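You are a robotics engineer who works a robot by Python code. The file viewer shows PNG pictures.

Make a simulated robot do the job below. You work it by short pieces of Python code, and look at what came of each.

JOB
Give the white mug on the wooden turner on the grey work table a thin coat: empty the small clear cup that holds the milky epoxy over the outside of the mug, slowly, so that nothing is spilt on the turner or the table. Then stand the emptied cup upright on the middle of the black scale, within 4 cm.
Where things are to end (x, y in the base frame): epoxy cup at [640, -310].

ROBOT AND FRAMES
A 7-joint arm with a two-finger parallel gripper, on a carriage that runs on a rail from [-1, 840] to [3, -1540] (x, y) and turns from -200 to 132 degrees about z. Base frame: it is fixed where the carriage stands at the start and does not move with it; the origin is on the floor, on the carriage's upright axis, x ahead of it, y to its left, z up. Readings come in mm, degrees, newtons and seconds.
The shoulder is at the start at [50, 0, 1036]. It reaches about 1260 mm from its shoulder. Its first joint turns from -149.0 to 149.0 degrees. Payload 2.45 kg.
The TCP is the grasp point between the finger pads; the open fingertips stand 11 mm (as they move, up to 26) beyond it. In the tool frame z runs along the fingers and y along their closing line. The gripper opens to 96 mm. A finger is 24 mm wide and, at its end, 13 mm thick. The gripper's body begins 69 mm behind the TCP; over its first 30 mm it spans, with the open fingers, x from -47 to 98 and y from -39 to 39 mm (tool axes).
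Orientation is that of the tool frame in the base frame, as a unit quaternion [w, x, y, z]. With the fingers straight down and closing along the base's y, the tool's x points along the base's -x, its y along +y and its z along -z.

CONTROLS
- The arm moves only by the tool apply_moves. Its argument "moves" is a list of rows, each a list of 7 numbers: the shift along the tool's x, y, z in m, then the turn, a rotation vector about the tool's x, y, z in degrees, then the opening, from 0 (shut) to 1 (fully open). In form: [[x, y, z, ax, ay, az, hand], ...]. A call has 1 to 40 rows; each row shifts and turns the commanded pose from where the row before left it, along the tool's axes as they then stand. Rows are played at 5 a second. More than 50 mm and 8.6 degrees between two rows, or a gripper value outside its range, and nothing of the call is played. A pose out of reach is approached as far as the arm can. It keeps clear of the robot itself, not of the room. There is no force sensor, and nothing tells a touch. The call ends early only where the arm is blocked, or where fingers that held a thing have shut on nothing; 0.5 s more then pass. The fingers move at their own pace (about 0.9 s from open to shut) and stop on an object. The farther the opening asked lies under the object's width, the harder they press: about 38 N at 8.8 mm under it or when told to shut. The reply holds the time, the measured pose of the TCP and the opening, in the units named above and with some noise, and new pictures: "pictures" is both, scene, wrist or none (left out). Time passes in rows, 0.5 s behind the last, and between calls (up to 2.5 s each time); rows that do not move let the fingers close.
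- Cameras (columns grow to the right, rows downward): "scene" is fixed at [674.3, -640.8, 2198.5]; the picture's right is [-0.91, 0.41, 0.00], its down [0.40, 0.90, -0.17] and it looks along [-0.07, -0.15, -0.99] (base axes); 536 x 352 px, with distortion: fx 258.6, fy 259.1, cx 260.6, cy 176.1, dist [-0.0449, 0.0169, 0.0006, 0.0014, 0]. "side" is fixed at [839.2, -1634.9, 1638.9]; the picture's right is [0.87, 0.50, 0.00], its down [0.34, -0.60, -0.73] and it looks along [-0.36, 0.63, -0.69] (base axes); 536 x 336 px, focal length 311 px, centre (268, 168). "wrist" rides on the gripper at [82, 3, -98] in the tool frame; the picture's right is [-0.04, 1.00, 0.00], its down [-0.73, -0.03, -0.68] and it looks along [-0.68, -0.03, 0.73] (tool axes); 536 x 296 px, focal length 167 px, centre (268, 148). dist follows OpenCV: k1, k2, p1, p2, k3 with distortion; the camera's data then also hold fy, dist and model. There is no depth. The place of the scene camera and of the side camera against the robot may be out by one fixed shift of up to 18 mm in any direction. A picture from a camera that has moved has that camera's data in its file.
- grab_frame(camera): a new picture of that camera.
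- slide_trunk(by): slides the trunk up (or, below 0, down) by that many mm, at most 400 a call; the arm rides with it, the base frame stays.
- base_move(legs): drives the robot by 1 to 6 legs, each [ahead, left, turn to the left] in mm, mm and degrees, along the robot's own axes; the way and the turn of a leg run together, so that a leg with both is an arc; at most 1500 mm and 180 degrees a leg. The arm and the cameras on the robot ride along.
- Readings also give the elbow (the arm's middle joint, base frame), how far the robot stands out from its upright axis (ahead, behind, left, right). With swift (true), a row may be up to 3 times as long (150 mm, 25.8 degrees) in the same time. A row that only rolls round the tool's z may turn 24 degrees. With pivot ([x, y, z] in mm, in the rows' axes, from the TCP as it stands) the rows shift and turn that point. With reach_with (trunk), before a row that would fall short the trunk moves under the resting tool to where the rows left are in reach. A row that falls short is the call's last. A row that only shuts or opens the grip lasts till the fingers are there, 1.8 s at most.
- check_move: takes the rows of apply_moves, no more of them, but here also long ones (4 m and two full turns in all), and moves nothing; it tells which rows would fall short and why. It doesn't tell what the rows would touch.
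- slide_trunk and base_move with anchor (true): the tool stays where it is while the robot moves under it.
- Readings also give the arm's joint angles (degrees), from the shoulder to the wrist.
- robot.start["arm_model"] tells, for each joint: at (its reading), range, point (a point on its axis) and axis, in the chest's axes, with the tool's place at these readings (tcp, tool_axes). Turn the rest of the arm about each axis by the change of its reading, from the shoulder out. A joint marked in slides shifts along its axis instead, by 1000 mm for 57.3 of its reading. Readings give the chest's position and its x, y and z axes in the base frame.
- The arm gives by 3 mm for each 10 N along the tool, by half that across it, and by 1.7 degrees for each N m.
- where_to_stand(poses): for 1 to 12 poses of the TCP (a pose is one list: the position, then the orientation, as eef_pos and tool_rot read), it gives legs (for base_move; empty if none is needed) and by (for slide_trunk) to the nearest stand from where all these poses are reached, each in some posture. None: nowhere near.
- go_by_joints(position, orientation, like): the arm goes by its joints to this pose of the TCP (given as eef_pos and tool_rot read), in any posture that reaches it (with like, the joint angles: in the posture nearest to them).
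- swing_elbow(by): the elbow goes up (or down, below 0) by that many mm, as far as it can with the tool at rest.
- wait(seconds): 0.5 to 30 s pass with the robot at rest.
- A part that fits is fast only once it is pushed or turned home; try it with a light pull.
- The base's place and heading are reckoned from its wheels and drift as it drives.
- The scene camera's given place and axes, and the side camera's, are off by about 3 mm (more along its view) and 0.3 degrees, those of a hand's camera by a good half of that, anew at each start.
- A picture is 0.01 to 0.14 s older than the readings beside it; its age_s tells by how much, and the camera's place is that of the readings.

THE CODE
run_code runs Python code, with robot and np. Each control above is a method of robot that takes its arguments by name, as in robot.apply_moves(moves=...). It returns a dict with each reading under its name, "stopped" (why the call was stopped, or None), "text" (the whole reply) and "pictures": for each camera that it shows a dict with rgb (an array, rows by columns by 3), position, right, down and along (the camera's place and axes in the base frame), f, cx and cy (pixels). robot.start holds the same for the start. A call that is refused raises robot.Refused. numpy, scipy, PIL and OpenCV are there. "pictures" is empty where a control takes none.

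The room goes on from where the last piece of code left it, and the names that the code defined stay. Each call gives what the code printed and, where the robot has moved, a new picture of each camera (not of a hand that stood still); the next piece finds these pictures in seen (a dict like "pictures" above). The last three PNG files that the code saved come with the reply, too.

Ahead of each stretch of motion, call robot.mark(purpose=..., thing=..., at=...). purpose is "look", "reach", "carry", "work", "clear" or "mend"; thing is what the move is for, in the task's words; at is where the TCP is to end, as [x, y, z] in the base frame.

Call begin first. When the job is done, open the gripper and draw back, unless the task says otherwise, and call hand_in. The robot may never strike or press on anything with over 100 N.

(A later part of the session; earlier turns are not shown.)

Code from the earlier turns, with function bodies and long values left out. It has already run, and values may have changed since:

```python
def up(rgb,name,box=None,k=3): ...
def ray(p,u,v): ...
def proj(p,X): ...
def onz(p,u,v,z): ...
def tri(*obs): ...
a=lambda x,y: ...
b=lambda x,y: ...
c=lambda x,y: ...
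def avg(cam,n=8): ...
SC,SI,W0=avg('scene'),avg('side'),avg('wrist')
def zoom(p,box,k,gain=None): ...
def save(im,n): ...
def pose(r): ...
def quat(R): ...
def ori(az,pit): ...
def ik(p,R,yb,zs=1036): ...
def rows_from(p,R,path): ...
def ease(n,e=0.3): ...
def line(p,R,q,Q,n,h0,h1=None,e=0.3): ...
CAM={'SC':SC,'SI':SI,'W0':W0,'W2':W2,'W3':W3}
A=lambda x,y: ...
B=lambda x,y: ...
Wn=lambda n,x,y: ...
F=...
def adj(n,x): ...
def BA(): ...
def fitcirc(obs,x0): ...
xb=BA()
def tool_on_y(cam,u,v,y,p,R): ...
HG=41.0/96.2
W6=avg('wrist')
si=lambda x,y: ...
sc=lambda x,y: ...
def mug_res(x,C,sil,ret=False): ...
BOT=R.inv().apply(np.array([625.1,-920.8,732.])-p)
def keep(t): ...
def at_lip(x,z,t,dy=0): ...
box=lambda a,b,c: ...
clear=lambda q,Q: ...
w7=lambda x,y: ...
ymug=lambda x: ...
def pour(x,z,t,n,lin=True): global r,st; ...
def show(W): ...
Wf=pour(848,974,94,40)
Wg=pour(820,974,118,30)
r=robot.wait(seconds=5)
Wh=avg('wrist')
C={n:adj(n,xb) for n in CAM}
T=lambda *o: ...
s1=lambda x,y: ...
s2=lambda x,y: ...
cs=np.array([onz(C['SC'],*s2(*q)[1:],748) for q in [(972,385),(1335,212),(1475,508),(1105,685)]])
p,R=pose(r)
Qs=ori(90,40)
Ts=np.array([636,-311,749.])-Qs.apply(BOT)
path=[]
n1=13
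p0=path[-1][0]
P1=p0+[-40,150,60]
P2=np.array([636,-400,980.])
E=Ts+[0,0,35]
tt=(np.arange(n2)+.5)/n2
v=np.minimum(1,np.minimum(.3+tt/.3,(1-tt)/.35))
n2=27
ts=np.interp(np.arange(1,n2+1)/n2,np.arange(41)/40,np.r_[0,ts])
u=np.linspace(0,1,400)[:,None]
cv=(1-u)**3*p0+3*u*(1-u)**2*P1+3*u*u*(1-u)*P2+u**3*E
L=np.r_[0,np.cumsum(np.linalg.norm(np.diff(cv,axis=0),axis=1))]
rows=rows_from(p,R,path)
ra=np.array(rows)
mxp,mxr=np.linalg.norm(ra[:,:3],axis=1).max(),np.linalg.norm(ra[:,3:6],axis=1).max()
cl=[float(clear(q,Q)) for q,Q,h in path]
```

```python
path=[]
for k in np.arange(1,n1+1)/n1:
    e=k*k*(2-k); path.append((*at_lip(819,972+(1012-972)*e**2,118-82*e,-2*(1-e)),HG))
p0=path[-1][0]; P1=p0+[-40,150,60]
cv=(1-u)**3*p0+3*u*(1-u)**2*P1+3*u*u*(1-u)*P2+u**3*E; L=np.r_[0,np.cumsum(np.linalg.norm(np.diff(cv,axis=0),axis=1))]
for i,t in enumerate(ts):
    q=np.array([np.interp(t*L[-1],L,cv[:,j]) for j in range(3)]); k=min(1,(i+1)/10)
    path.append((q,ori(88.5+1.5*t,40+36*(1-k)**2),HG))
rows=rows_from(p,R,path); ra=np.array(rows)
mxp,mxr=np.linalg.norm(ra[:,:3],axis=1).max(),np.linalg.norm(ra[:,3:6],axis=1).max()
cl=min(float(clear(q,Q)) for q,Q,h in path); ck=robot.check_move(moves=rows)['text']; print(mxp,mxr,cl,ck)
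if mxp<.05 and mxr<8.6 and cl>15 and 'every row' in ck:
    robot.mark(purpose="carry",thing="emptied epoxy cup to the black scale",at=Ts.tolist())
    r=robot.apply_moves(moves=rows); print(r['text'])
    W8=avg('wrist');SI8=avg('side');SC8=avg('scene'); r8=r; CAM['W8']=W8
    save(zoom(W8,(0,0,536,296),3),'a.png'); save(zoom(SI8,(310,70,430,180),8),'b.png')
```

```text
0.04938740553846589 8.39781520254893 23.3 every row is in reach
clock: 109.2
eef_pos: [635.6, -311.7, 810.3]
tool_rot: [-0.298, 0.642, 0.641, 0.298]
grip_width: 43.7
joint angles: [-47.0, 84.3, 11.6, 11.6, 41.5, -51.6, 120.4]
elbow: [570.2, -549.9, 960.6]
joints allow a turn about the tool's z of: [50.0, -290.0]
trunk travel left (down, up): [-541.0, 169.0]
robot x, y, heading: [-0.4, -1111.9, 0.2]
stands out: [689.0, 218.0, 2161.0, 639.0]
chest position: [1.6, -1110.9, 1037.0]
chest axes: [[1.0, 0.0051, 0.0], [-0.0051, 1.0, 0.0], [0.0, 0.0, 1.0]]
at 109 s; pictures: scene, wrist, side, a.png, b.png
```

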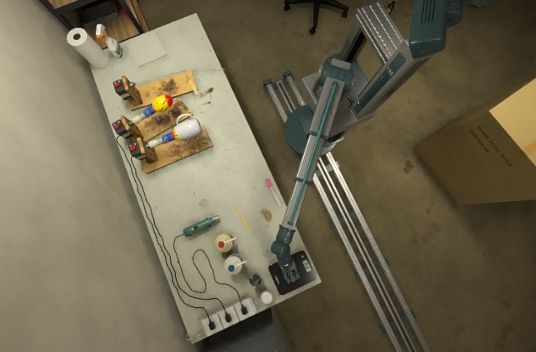

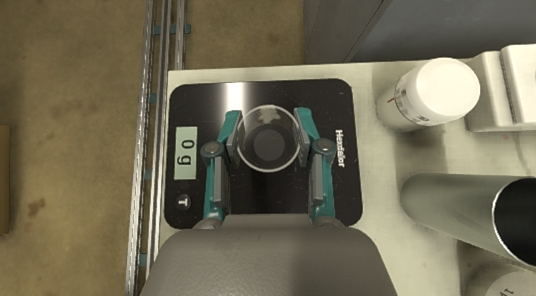

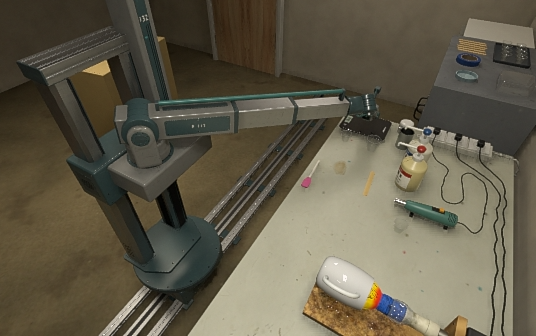

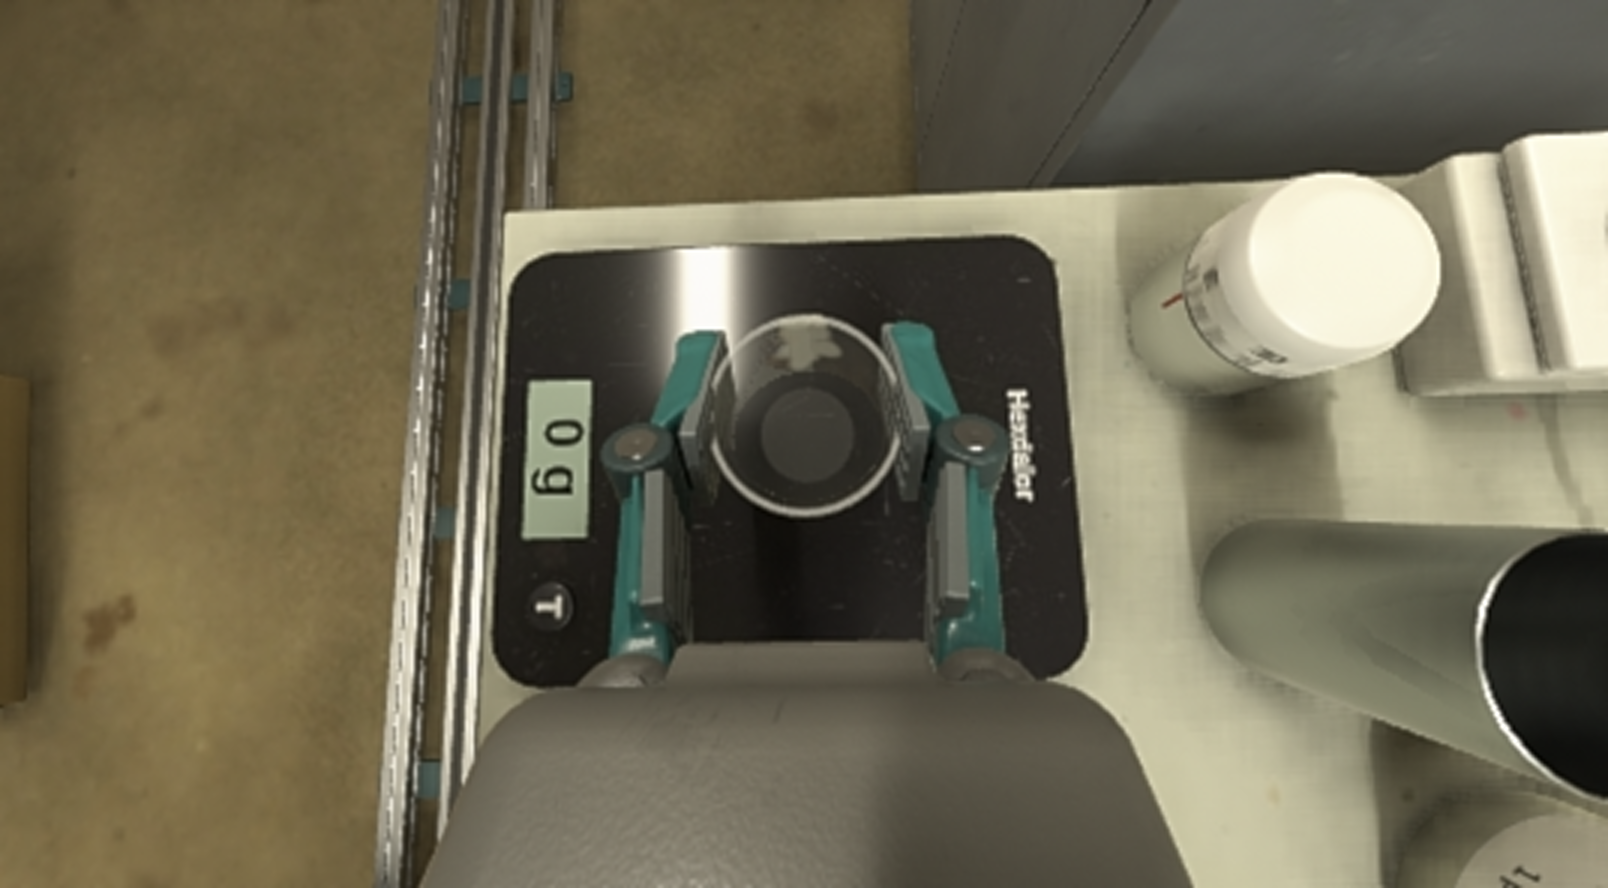

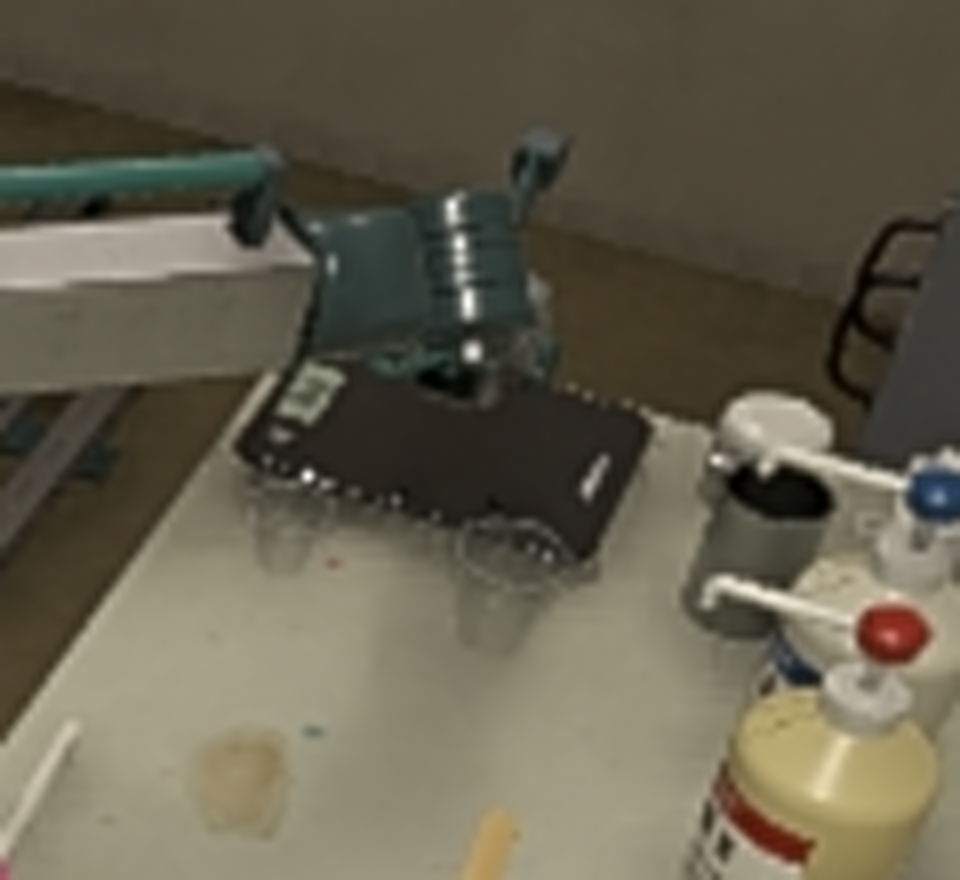

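```python
F['disp'][1].append(Wn(8,557,457)); F['tc2'][1].append(Wn(8,505,213))
F['logo']=(None,[s1(543,296),s2(1072,515),Wn(8,1020,445)]); F['btn']=(None,[s1(150,243),s2(1325,287),Wn(8,551,607)])
F['pink2']=(0,[s1(216,403),s2(1153,193)])
F.pop('teal');F.pop('tc1')
xb2=BA()
save(np.hstack([zoom(W6,(218,95,318,185),7),zoom(W8,(218,95,318,185),7)]),'a.png')
```

```text
rms 0.4991034949499094 max 2.1883498437534143
[ -0.34   5.77  -5.82  -1.02   0.28   0.08  -0.     0.26  -0.04   0.98
   0.26  -0.64   0.19  -0.08  -0.01   0.27  -0.49  -1.94  -0.09   0.04
  -0.03   0.18  -0.82  -0.   731.66]
table sd 1.1681096965457722
grey [ 617.2 -815.2  731.7] [1.3 0.9 1.2]
st1 [ 762.1 -751.2  732.6] [1.6 0.9 1.2]
st2 [ 748.9 -603.6  732.7] [1.6 1.1 1.2]
bc1 [  740.1 -1136.9   744.9] [2.5 2.8 3.3]
bc2 [  746.6 -1273.9   747.3] [1.7 1.6 2. ]
tc2 [ 501.7 -199.2  731.6] [1.3 1.1 1.3]
pink [ 759.  -814.   731.7] [1.5 0.9 1.2]
red [ 949.  -927.5  731.6] [2.1 1.8 1.3]
teal2 [ 643.  -592.3  731.7] [1.9 2.  1.3]
ep [ 624.8 -921.7  743.9] [1.3 0.8 1.5]
pump [ 886.1 -608.2  914.6] [2.  2.4 3. ]
disp [ 538.9 -312.   749.6] [1.8 1.1 2.8]
spat [ 540.3 -829.6  737.3] [1.4 0.9 2.7]
dot [ 571.7 -991.4  731.7] [1.2 0.9 1.2]
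olive [ 940.9 -855.5  731.5] [2.  1.1 1.3]
logo [ 714.7 -312.6  749.8] [1.5 0.9 2.7]
btn [ 539.9 -367.4  752.1] [1.6 1.1 2.4]
pink2 [ 602.9 -445.3  731.7] [2.  2.1 1.3]
at 109 s; pictures: a.png
```

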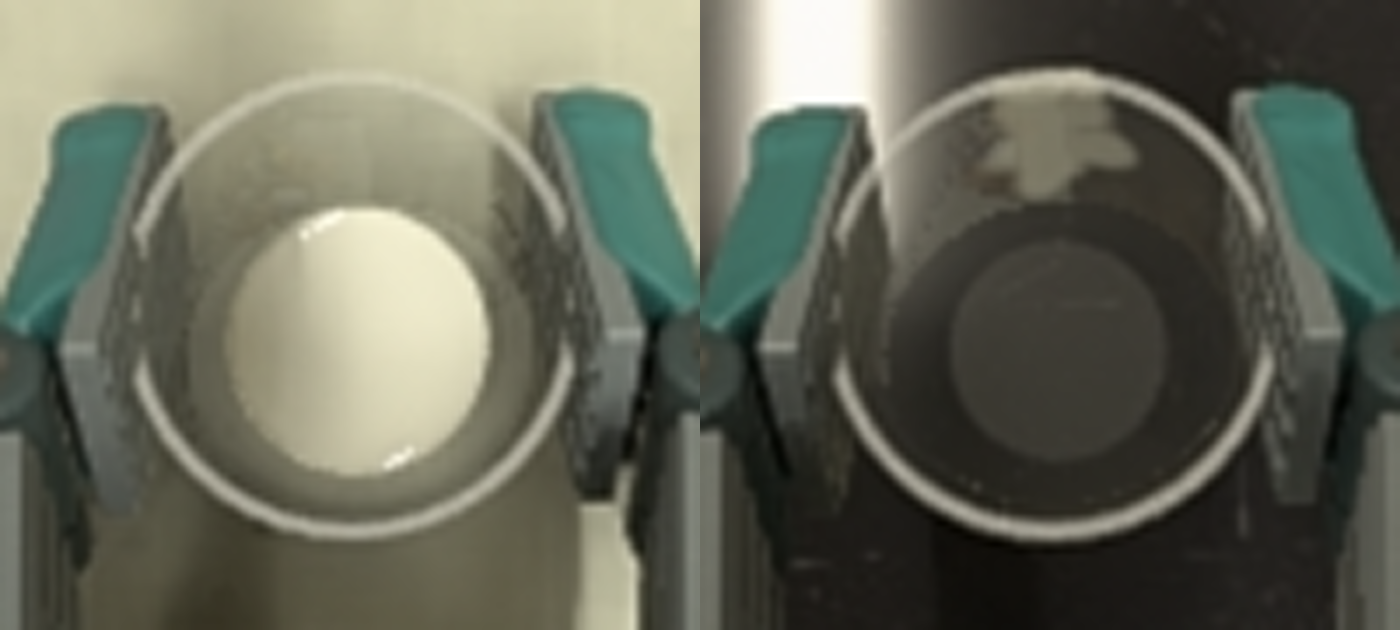

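```python
p,R=pose(r); Ts=np.array([636,-312.5,778.5])
robot.mark(purpose="carry",thing="emptied epoxy cup to the black scale",at=Ts.tolist())
r=robot.apply_moves(moves=rows_from(p,R,line(p,R,Ts,Qs,8,HG,e=.45))); print(r['text'])
W9=avg('wrist'); r9=r; CAM['W9']=W9
save(zoom(W9,(118,40,418,230),5),'a.png'); save(zoom(avg('side'),(310,70,430,180),8),'b.png')
```

```text
clock: 111.0
eef_pos: [634.5, -313.3, 778.6]
tool_rot: [-0.298, 0.641, 0.641, 0.298]
grip_width: 43.7
joint angles: [-46.9, 82.2, 11.7, 11.7, 42.7, -50.0, 118.5]
elbow: [569.6, -549.2, 933.3]
joints allow a turn about the tool's z of: [50.0, -290.0]
trunk travel left (down, up): [-541.0, 169.0]
robot x, y, heading: [-0.4, -1111.9, 0.2]
stands out: [688.0, 219.0, 2161.0, 639.0]
chest position: [1.4, -1111.0, 1037.1]
chest axes: [[1.0, 0.0051, 0.0001], [-0.0051, 1.0, 0.0001], [-0.0001, -0.0001, 1.0]]
at 111 s; pictures: scene, wrist, side, a.png, b.png
```

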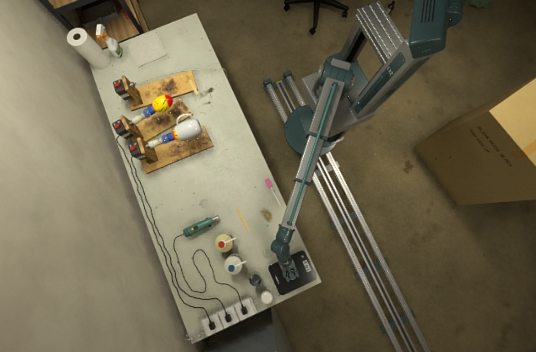

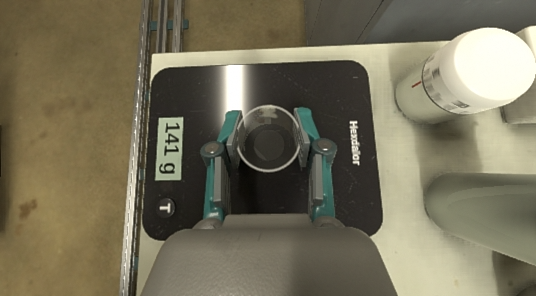

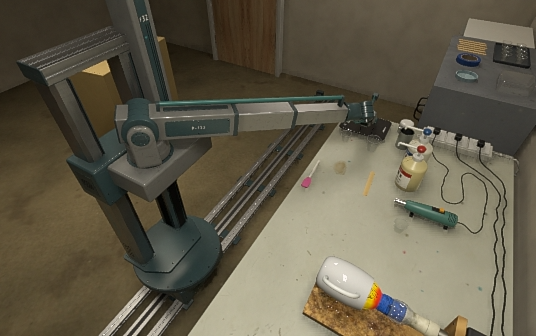

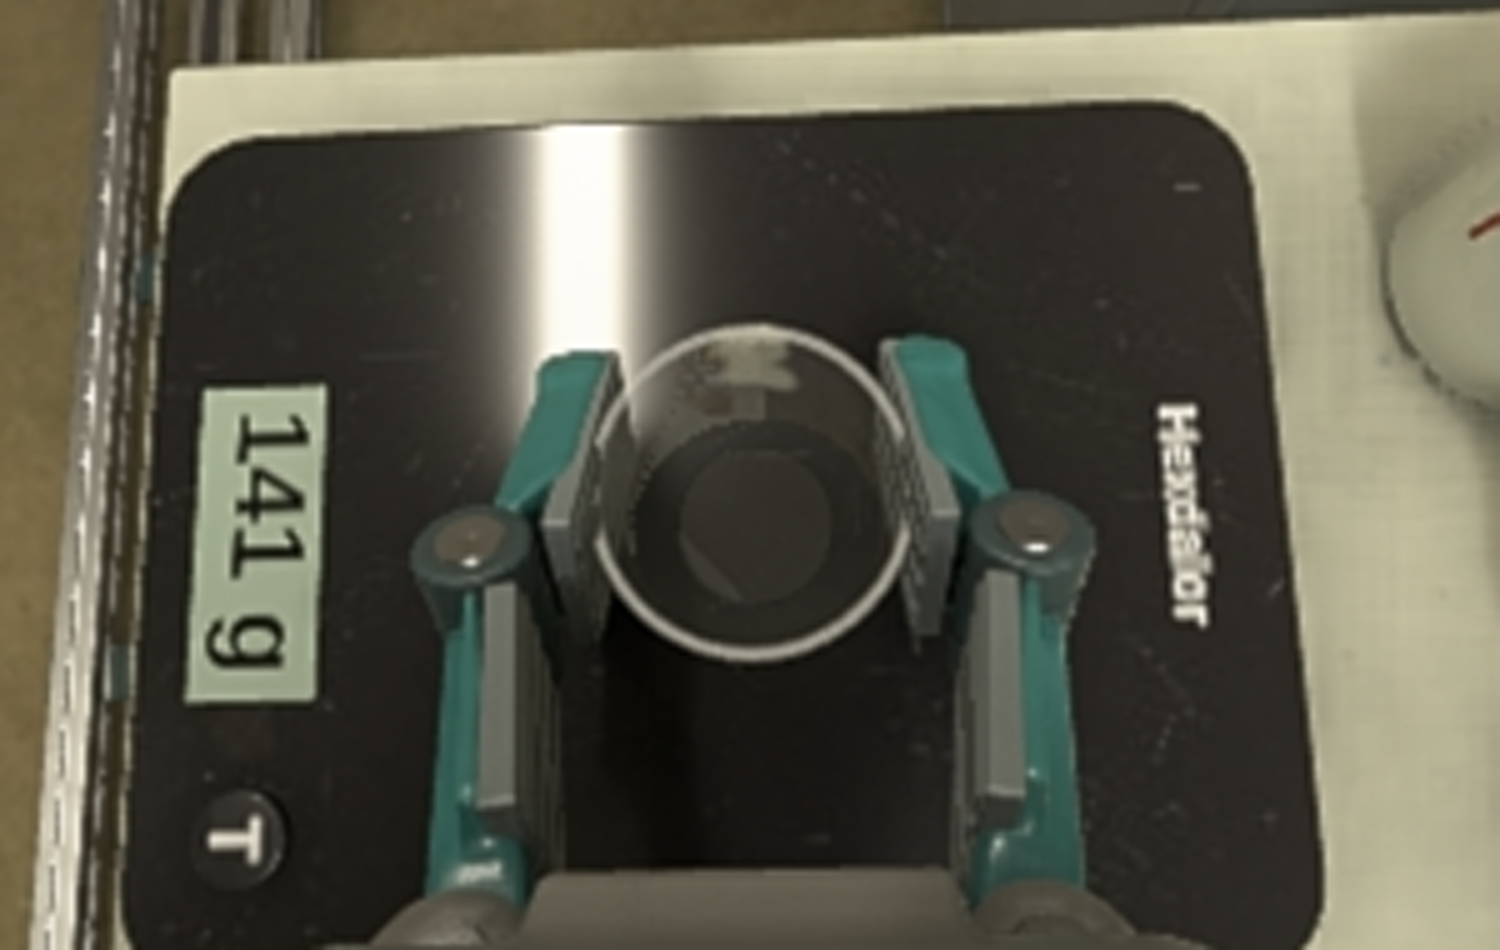

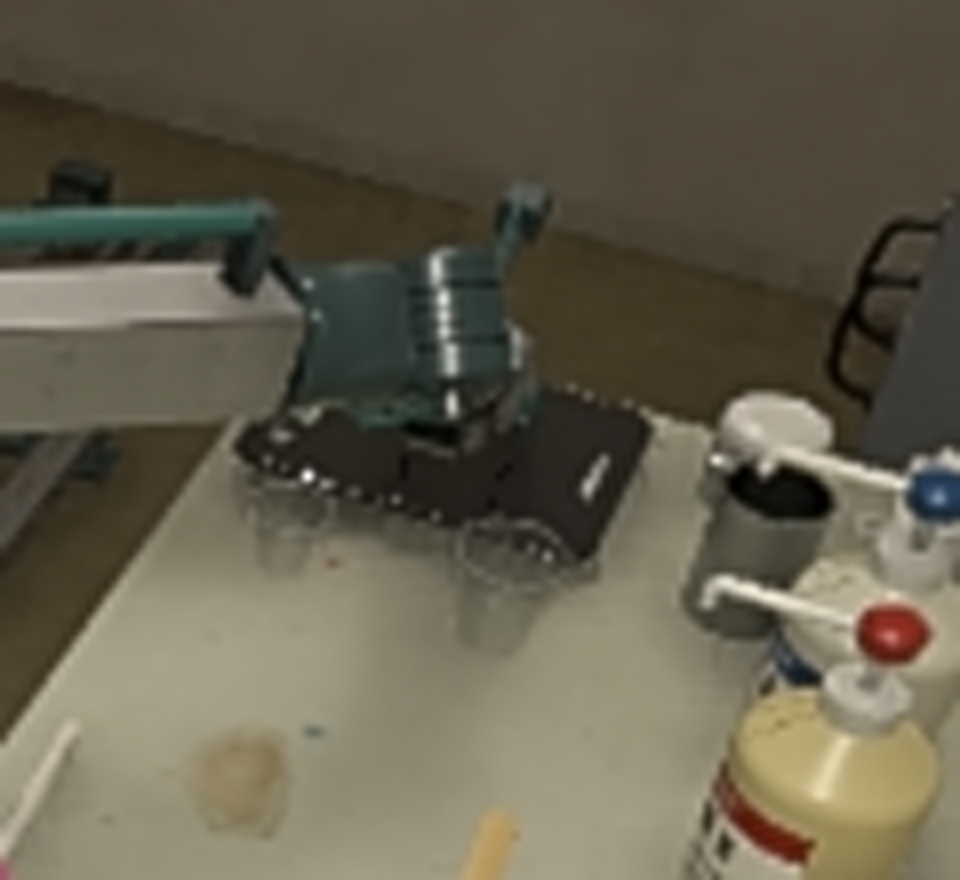

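```python
p,R=pose(r); E=p+[-10,-90,130]
path=[(p,R,0.50),(p,R,0.68)]+line(p,R,E,R,10,0.72,1.0,e=.4)
robot.mark(purpose="clear",thing="epoxy cup",at=E.tolist())
r=robot.apply_moves(moves=rows_from(p,R,path)); print(r['text'])
W10=avg('wrist'); SI10=avg('side'); SC10=avg('scene'); CAM['W10']=W10
save(zoom(W10,(148,20,388,200),5),'a.png')
save(np.vstack([np.hstack([zoom(SI,(290,236,430,336),6),zoom(SI10,(290,236,430,336),6)]),np.hstack([zoom(SC,(105,70,225,180),7),zoom(SC10,(105,70,225,180),7)])]),'b.png')
save(np.hstack([zoom(SI,(270,95,480,265),4),zoom(SI10,(270,95,480,265),4)]),'c.png')
```

```text
clock: 114.3
eef_pos: [626.1, -402.6, 907.0]
tool_rot: [-0.297, 0.642, 0.641, 0.299]
grip_width: 94.0
joint angles: [-43.0, 90.8, 9.4, 9.4, 40.4, -58.8, 121.9]
elbow: [551.5, -639.0, 1044.7]
joints allow a turn about the tool's z of: [50.0, -290.0]
trunk travel left (down, up): [-541.0, 169.0]
robot x, y, heading: [-0.4, -1111.9, 0.2]
stands out: [697.0, 219.0, 2161.0, 639.0]
chest position: [1.5, -1110.9, 1037.0]
chest axes: [[1.0, 0.0051, 0.0], [-0.0051, 1.0, 0.0], [0.0, 0.0, 1.0]]
at 114 s; pictures: scene, wrist, side, a.png, b.png, c.png
```

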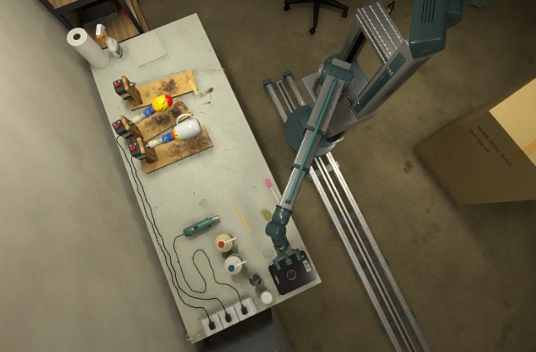

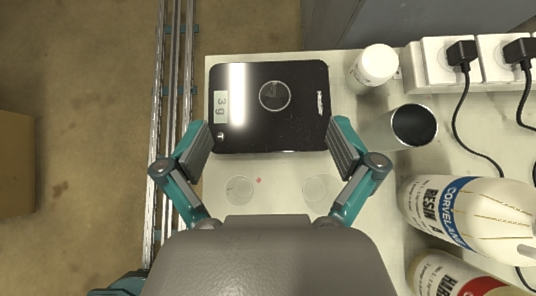

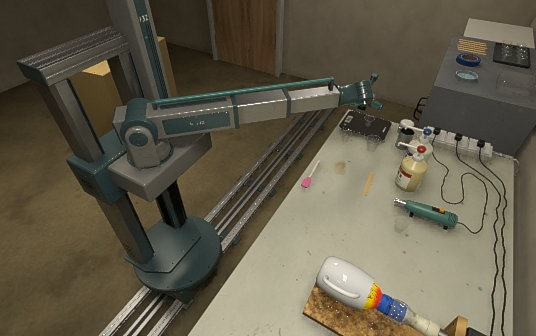

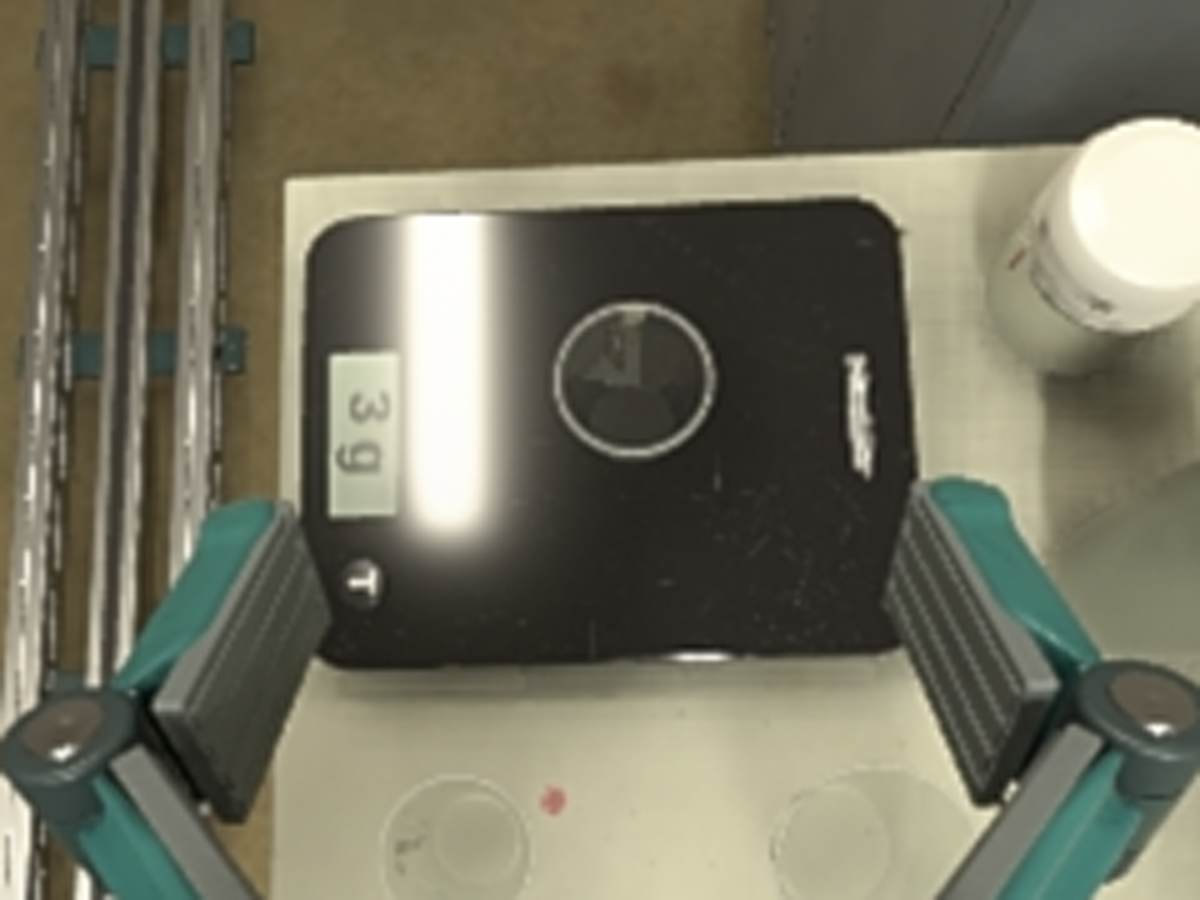

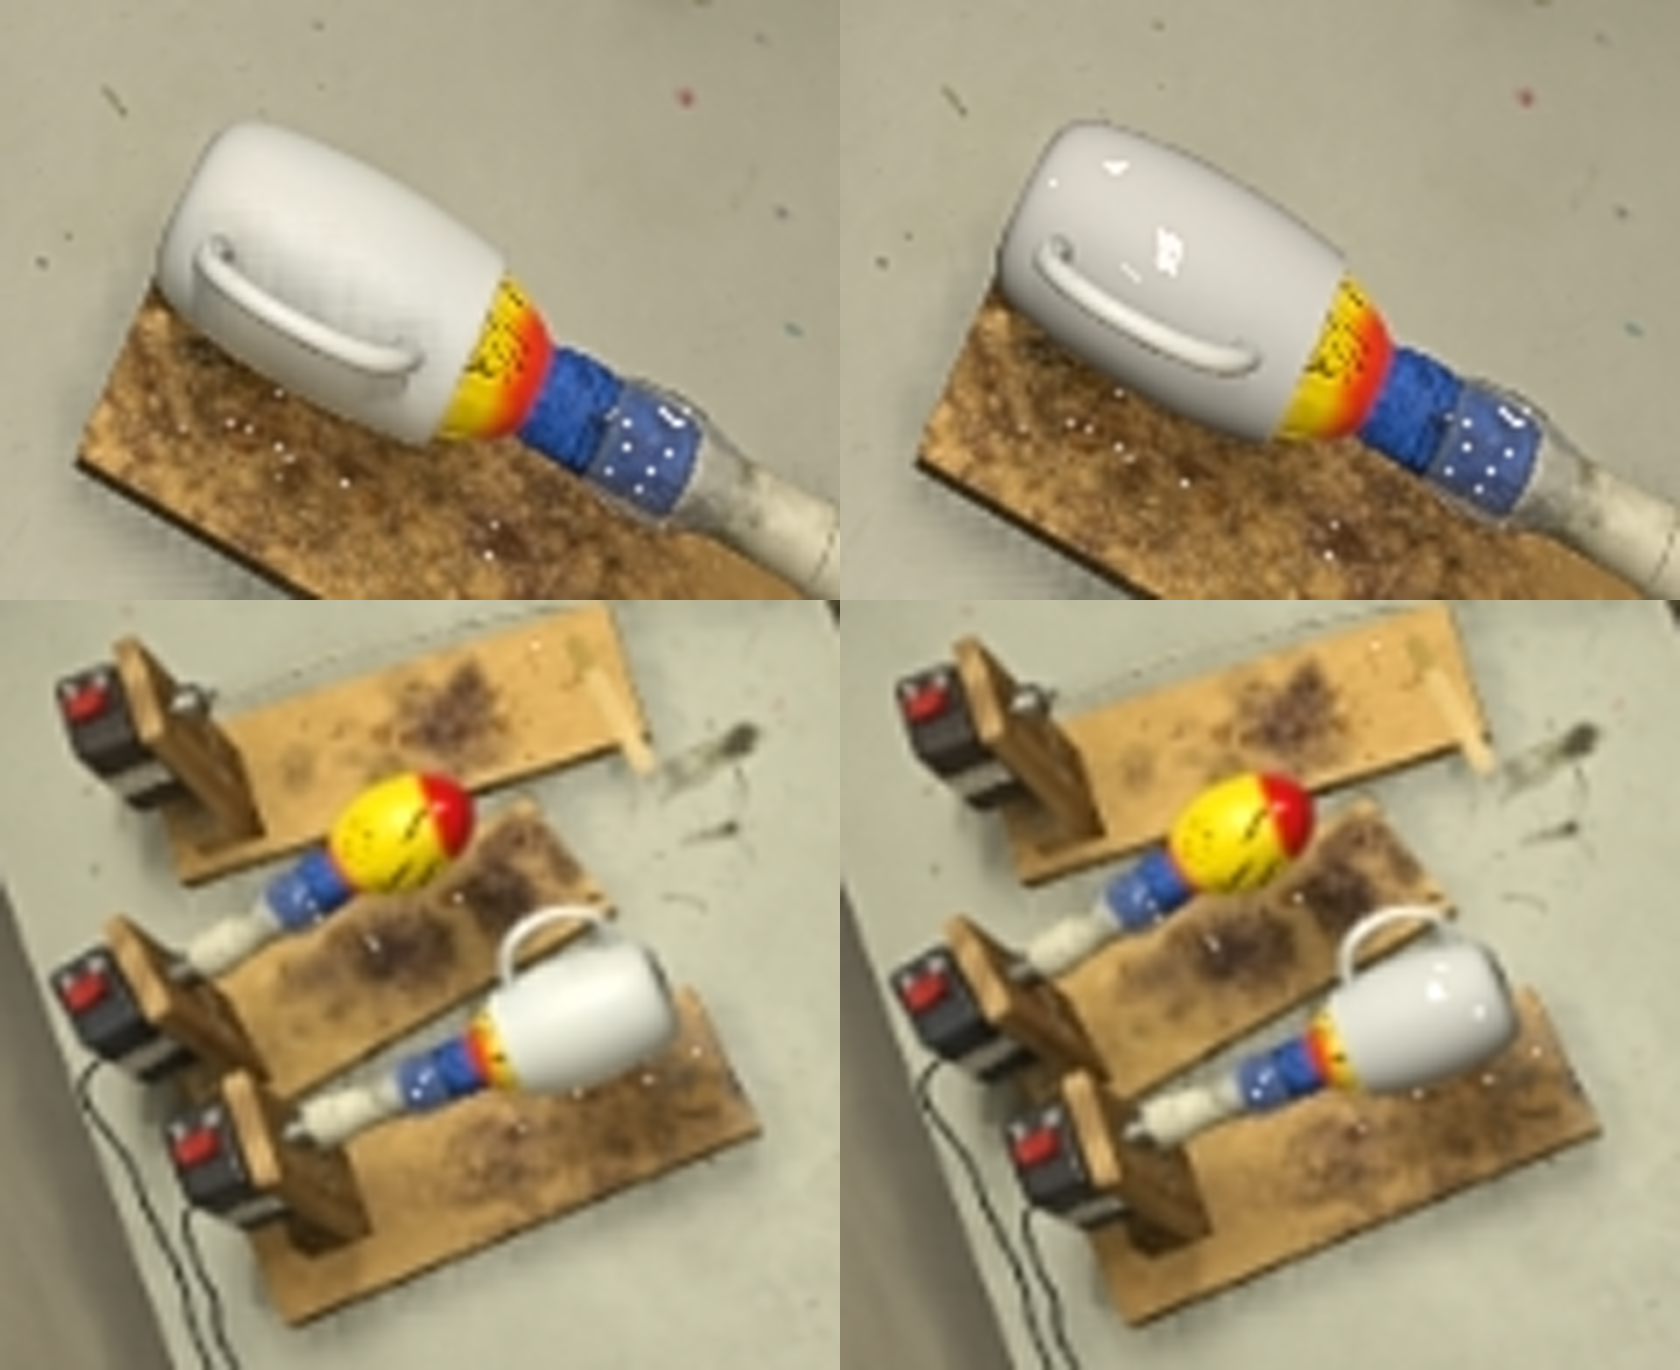

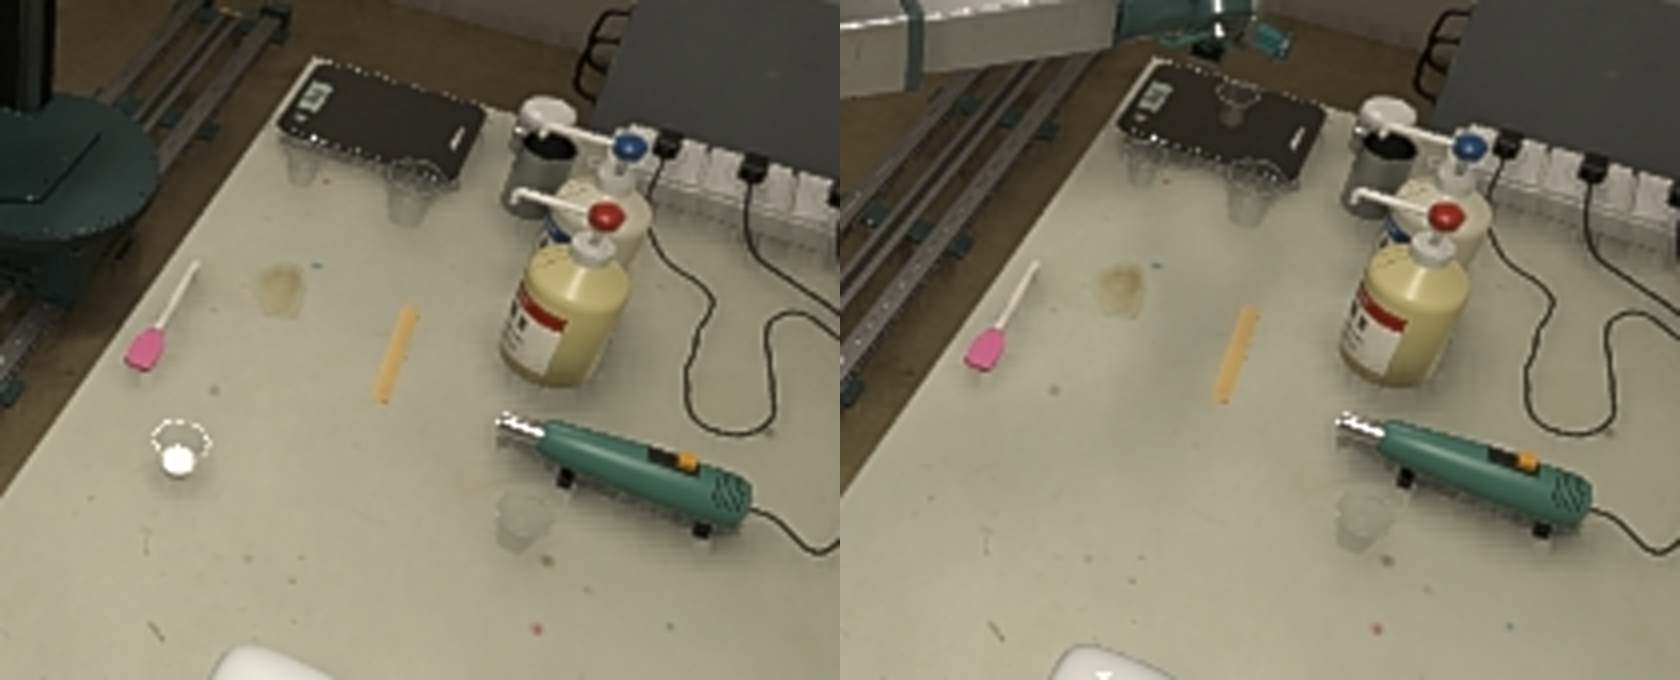

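```python
c10=adj('W10',xb2); X=onz(c10,148+635/5,20+380/5,788.5); print(X.round(1),np.linalg.norm(X[:2]-[640,-310]))
print(np.mean([onz(c10,148+x/5,20+y/5,750) for x,y in [(305,218),(897,196),(930,653),(298,670)]],0).round(1))
```

```text
[ 635.5 -315.1  788.5] 6.811715528221723
[ 625.2 -314.6  750. ]
at 114 s; pictures: none, as the robot has not moved
```

Request:
hand_in()

```text
Handed in.
```

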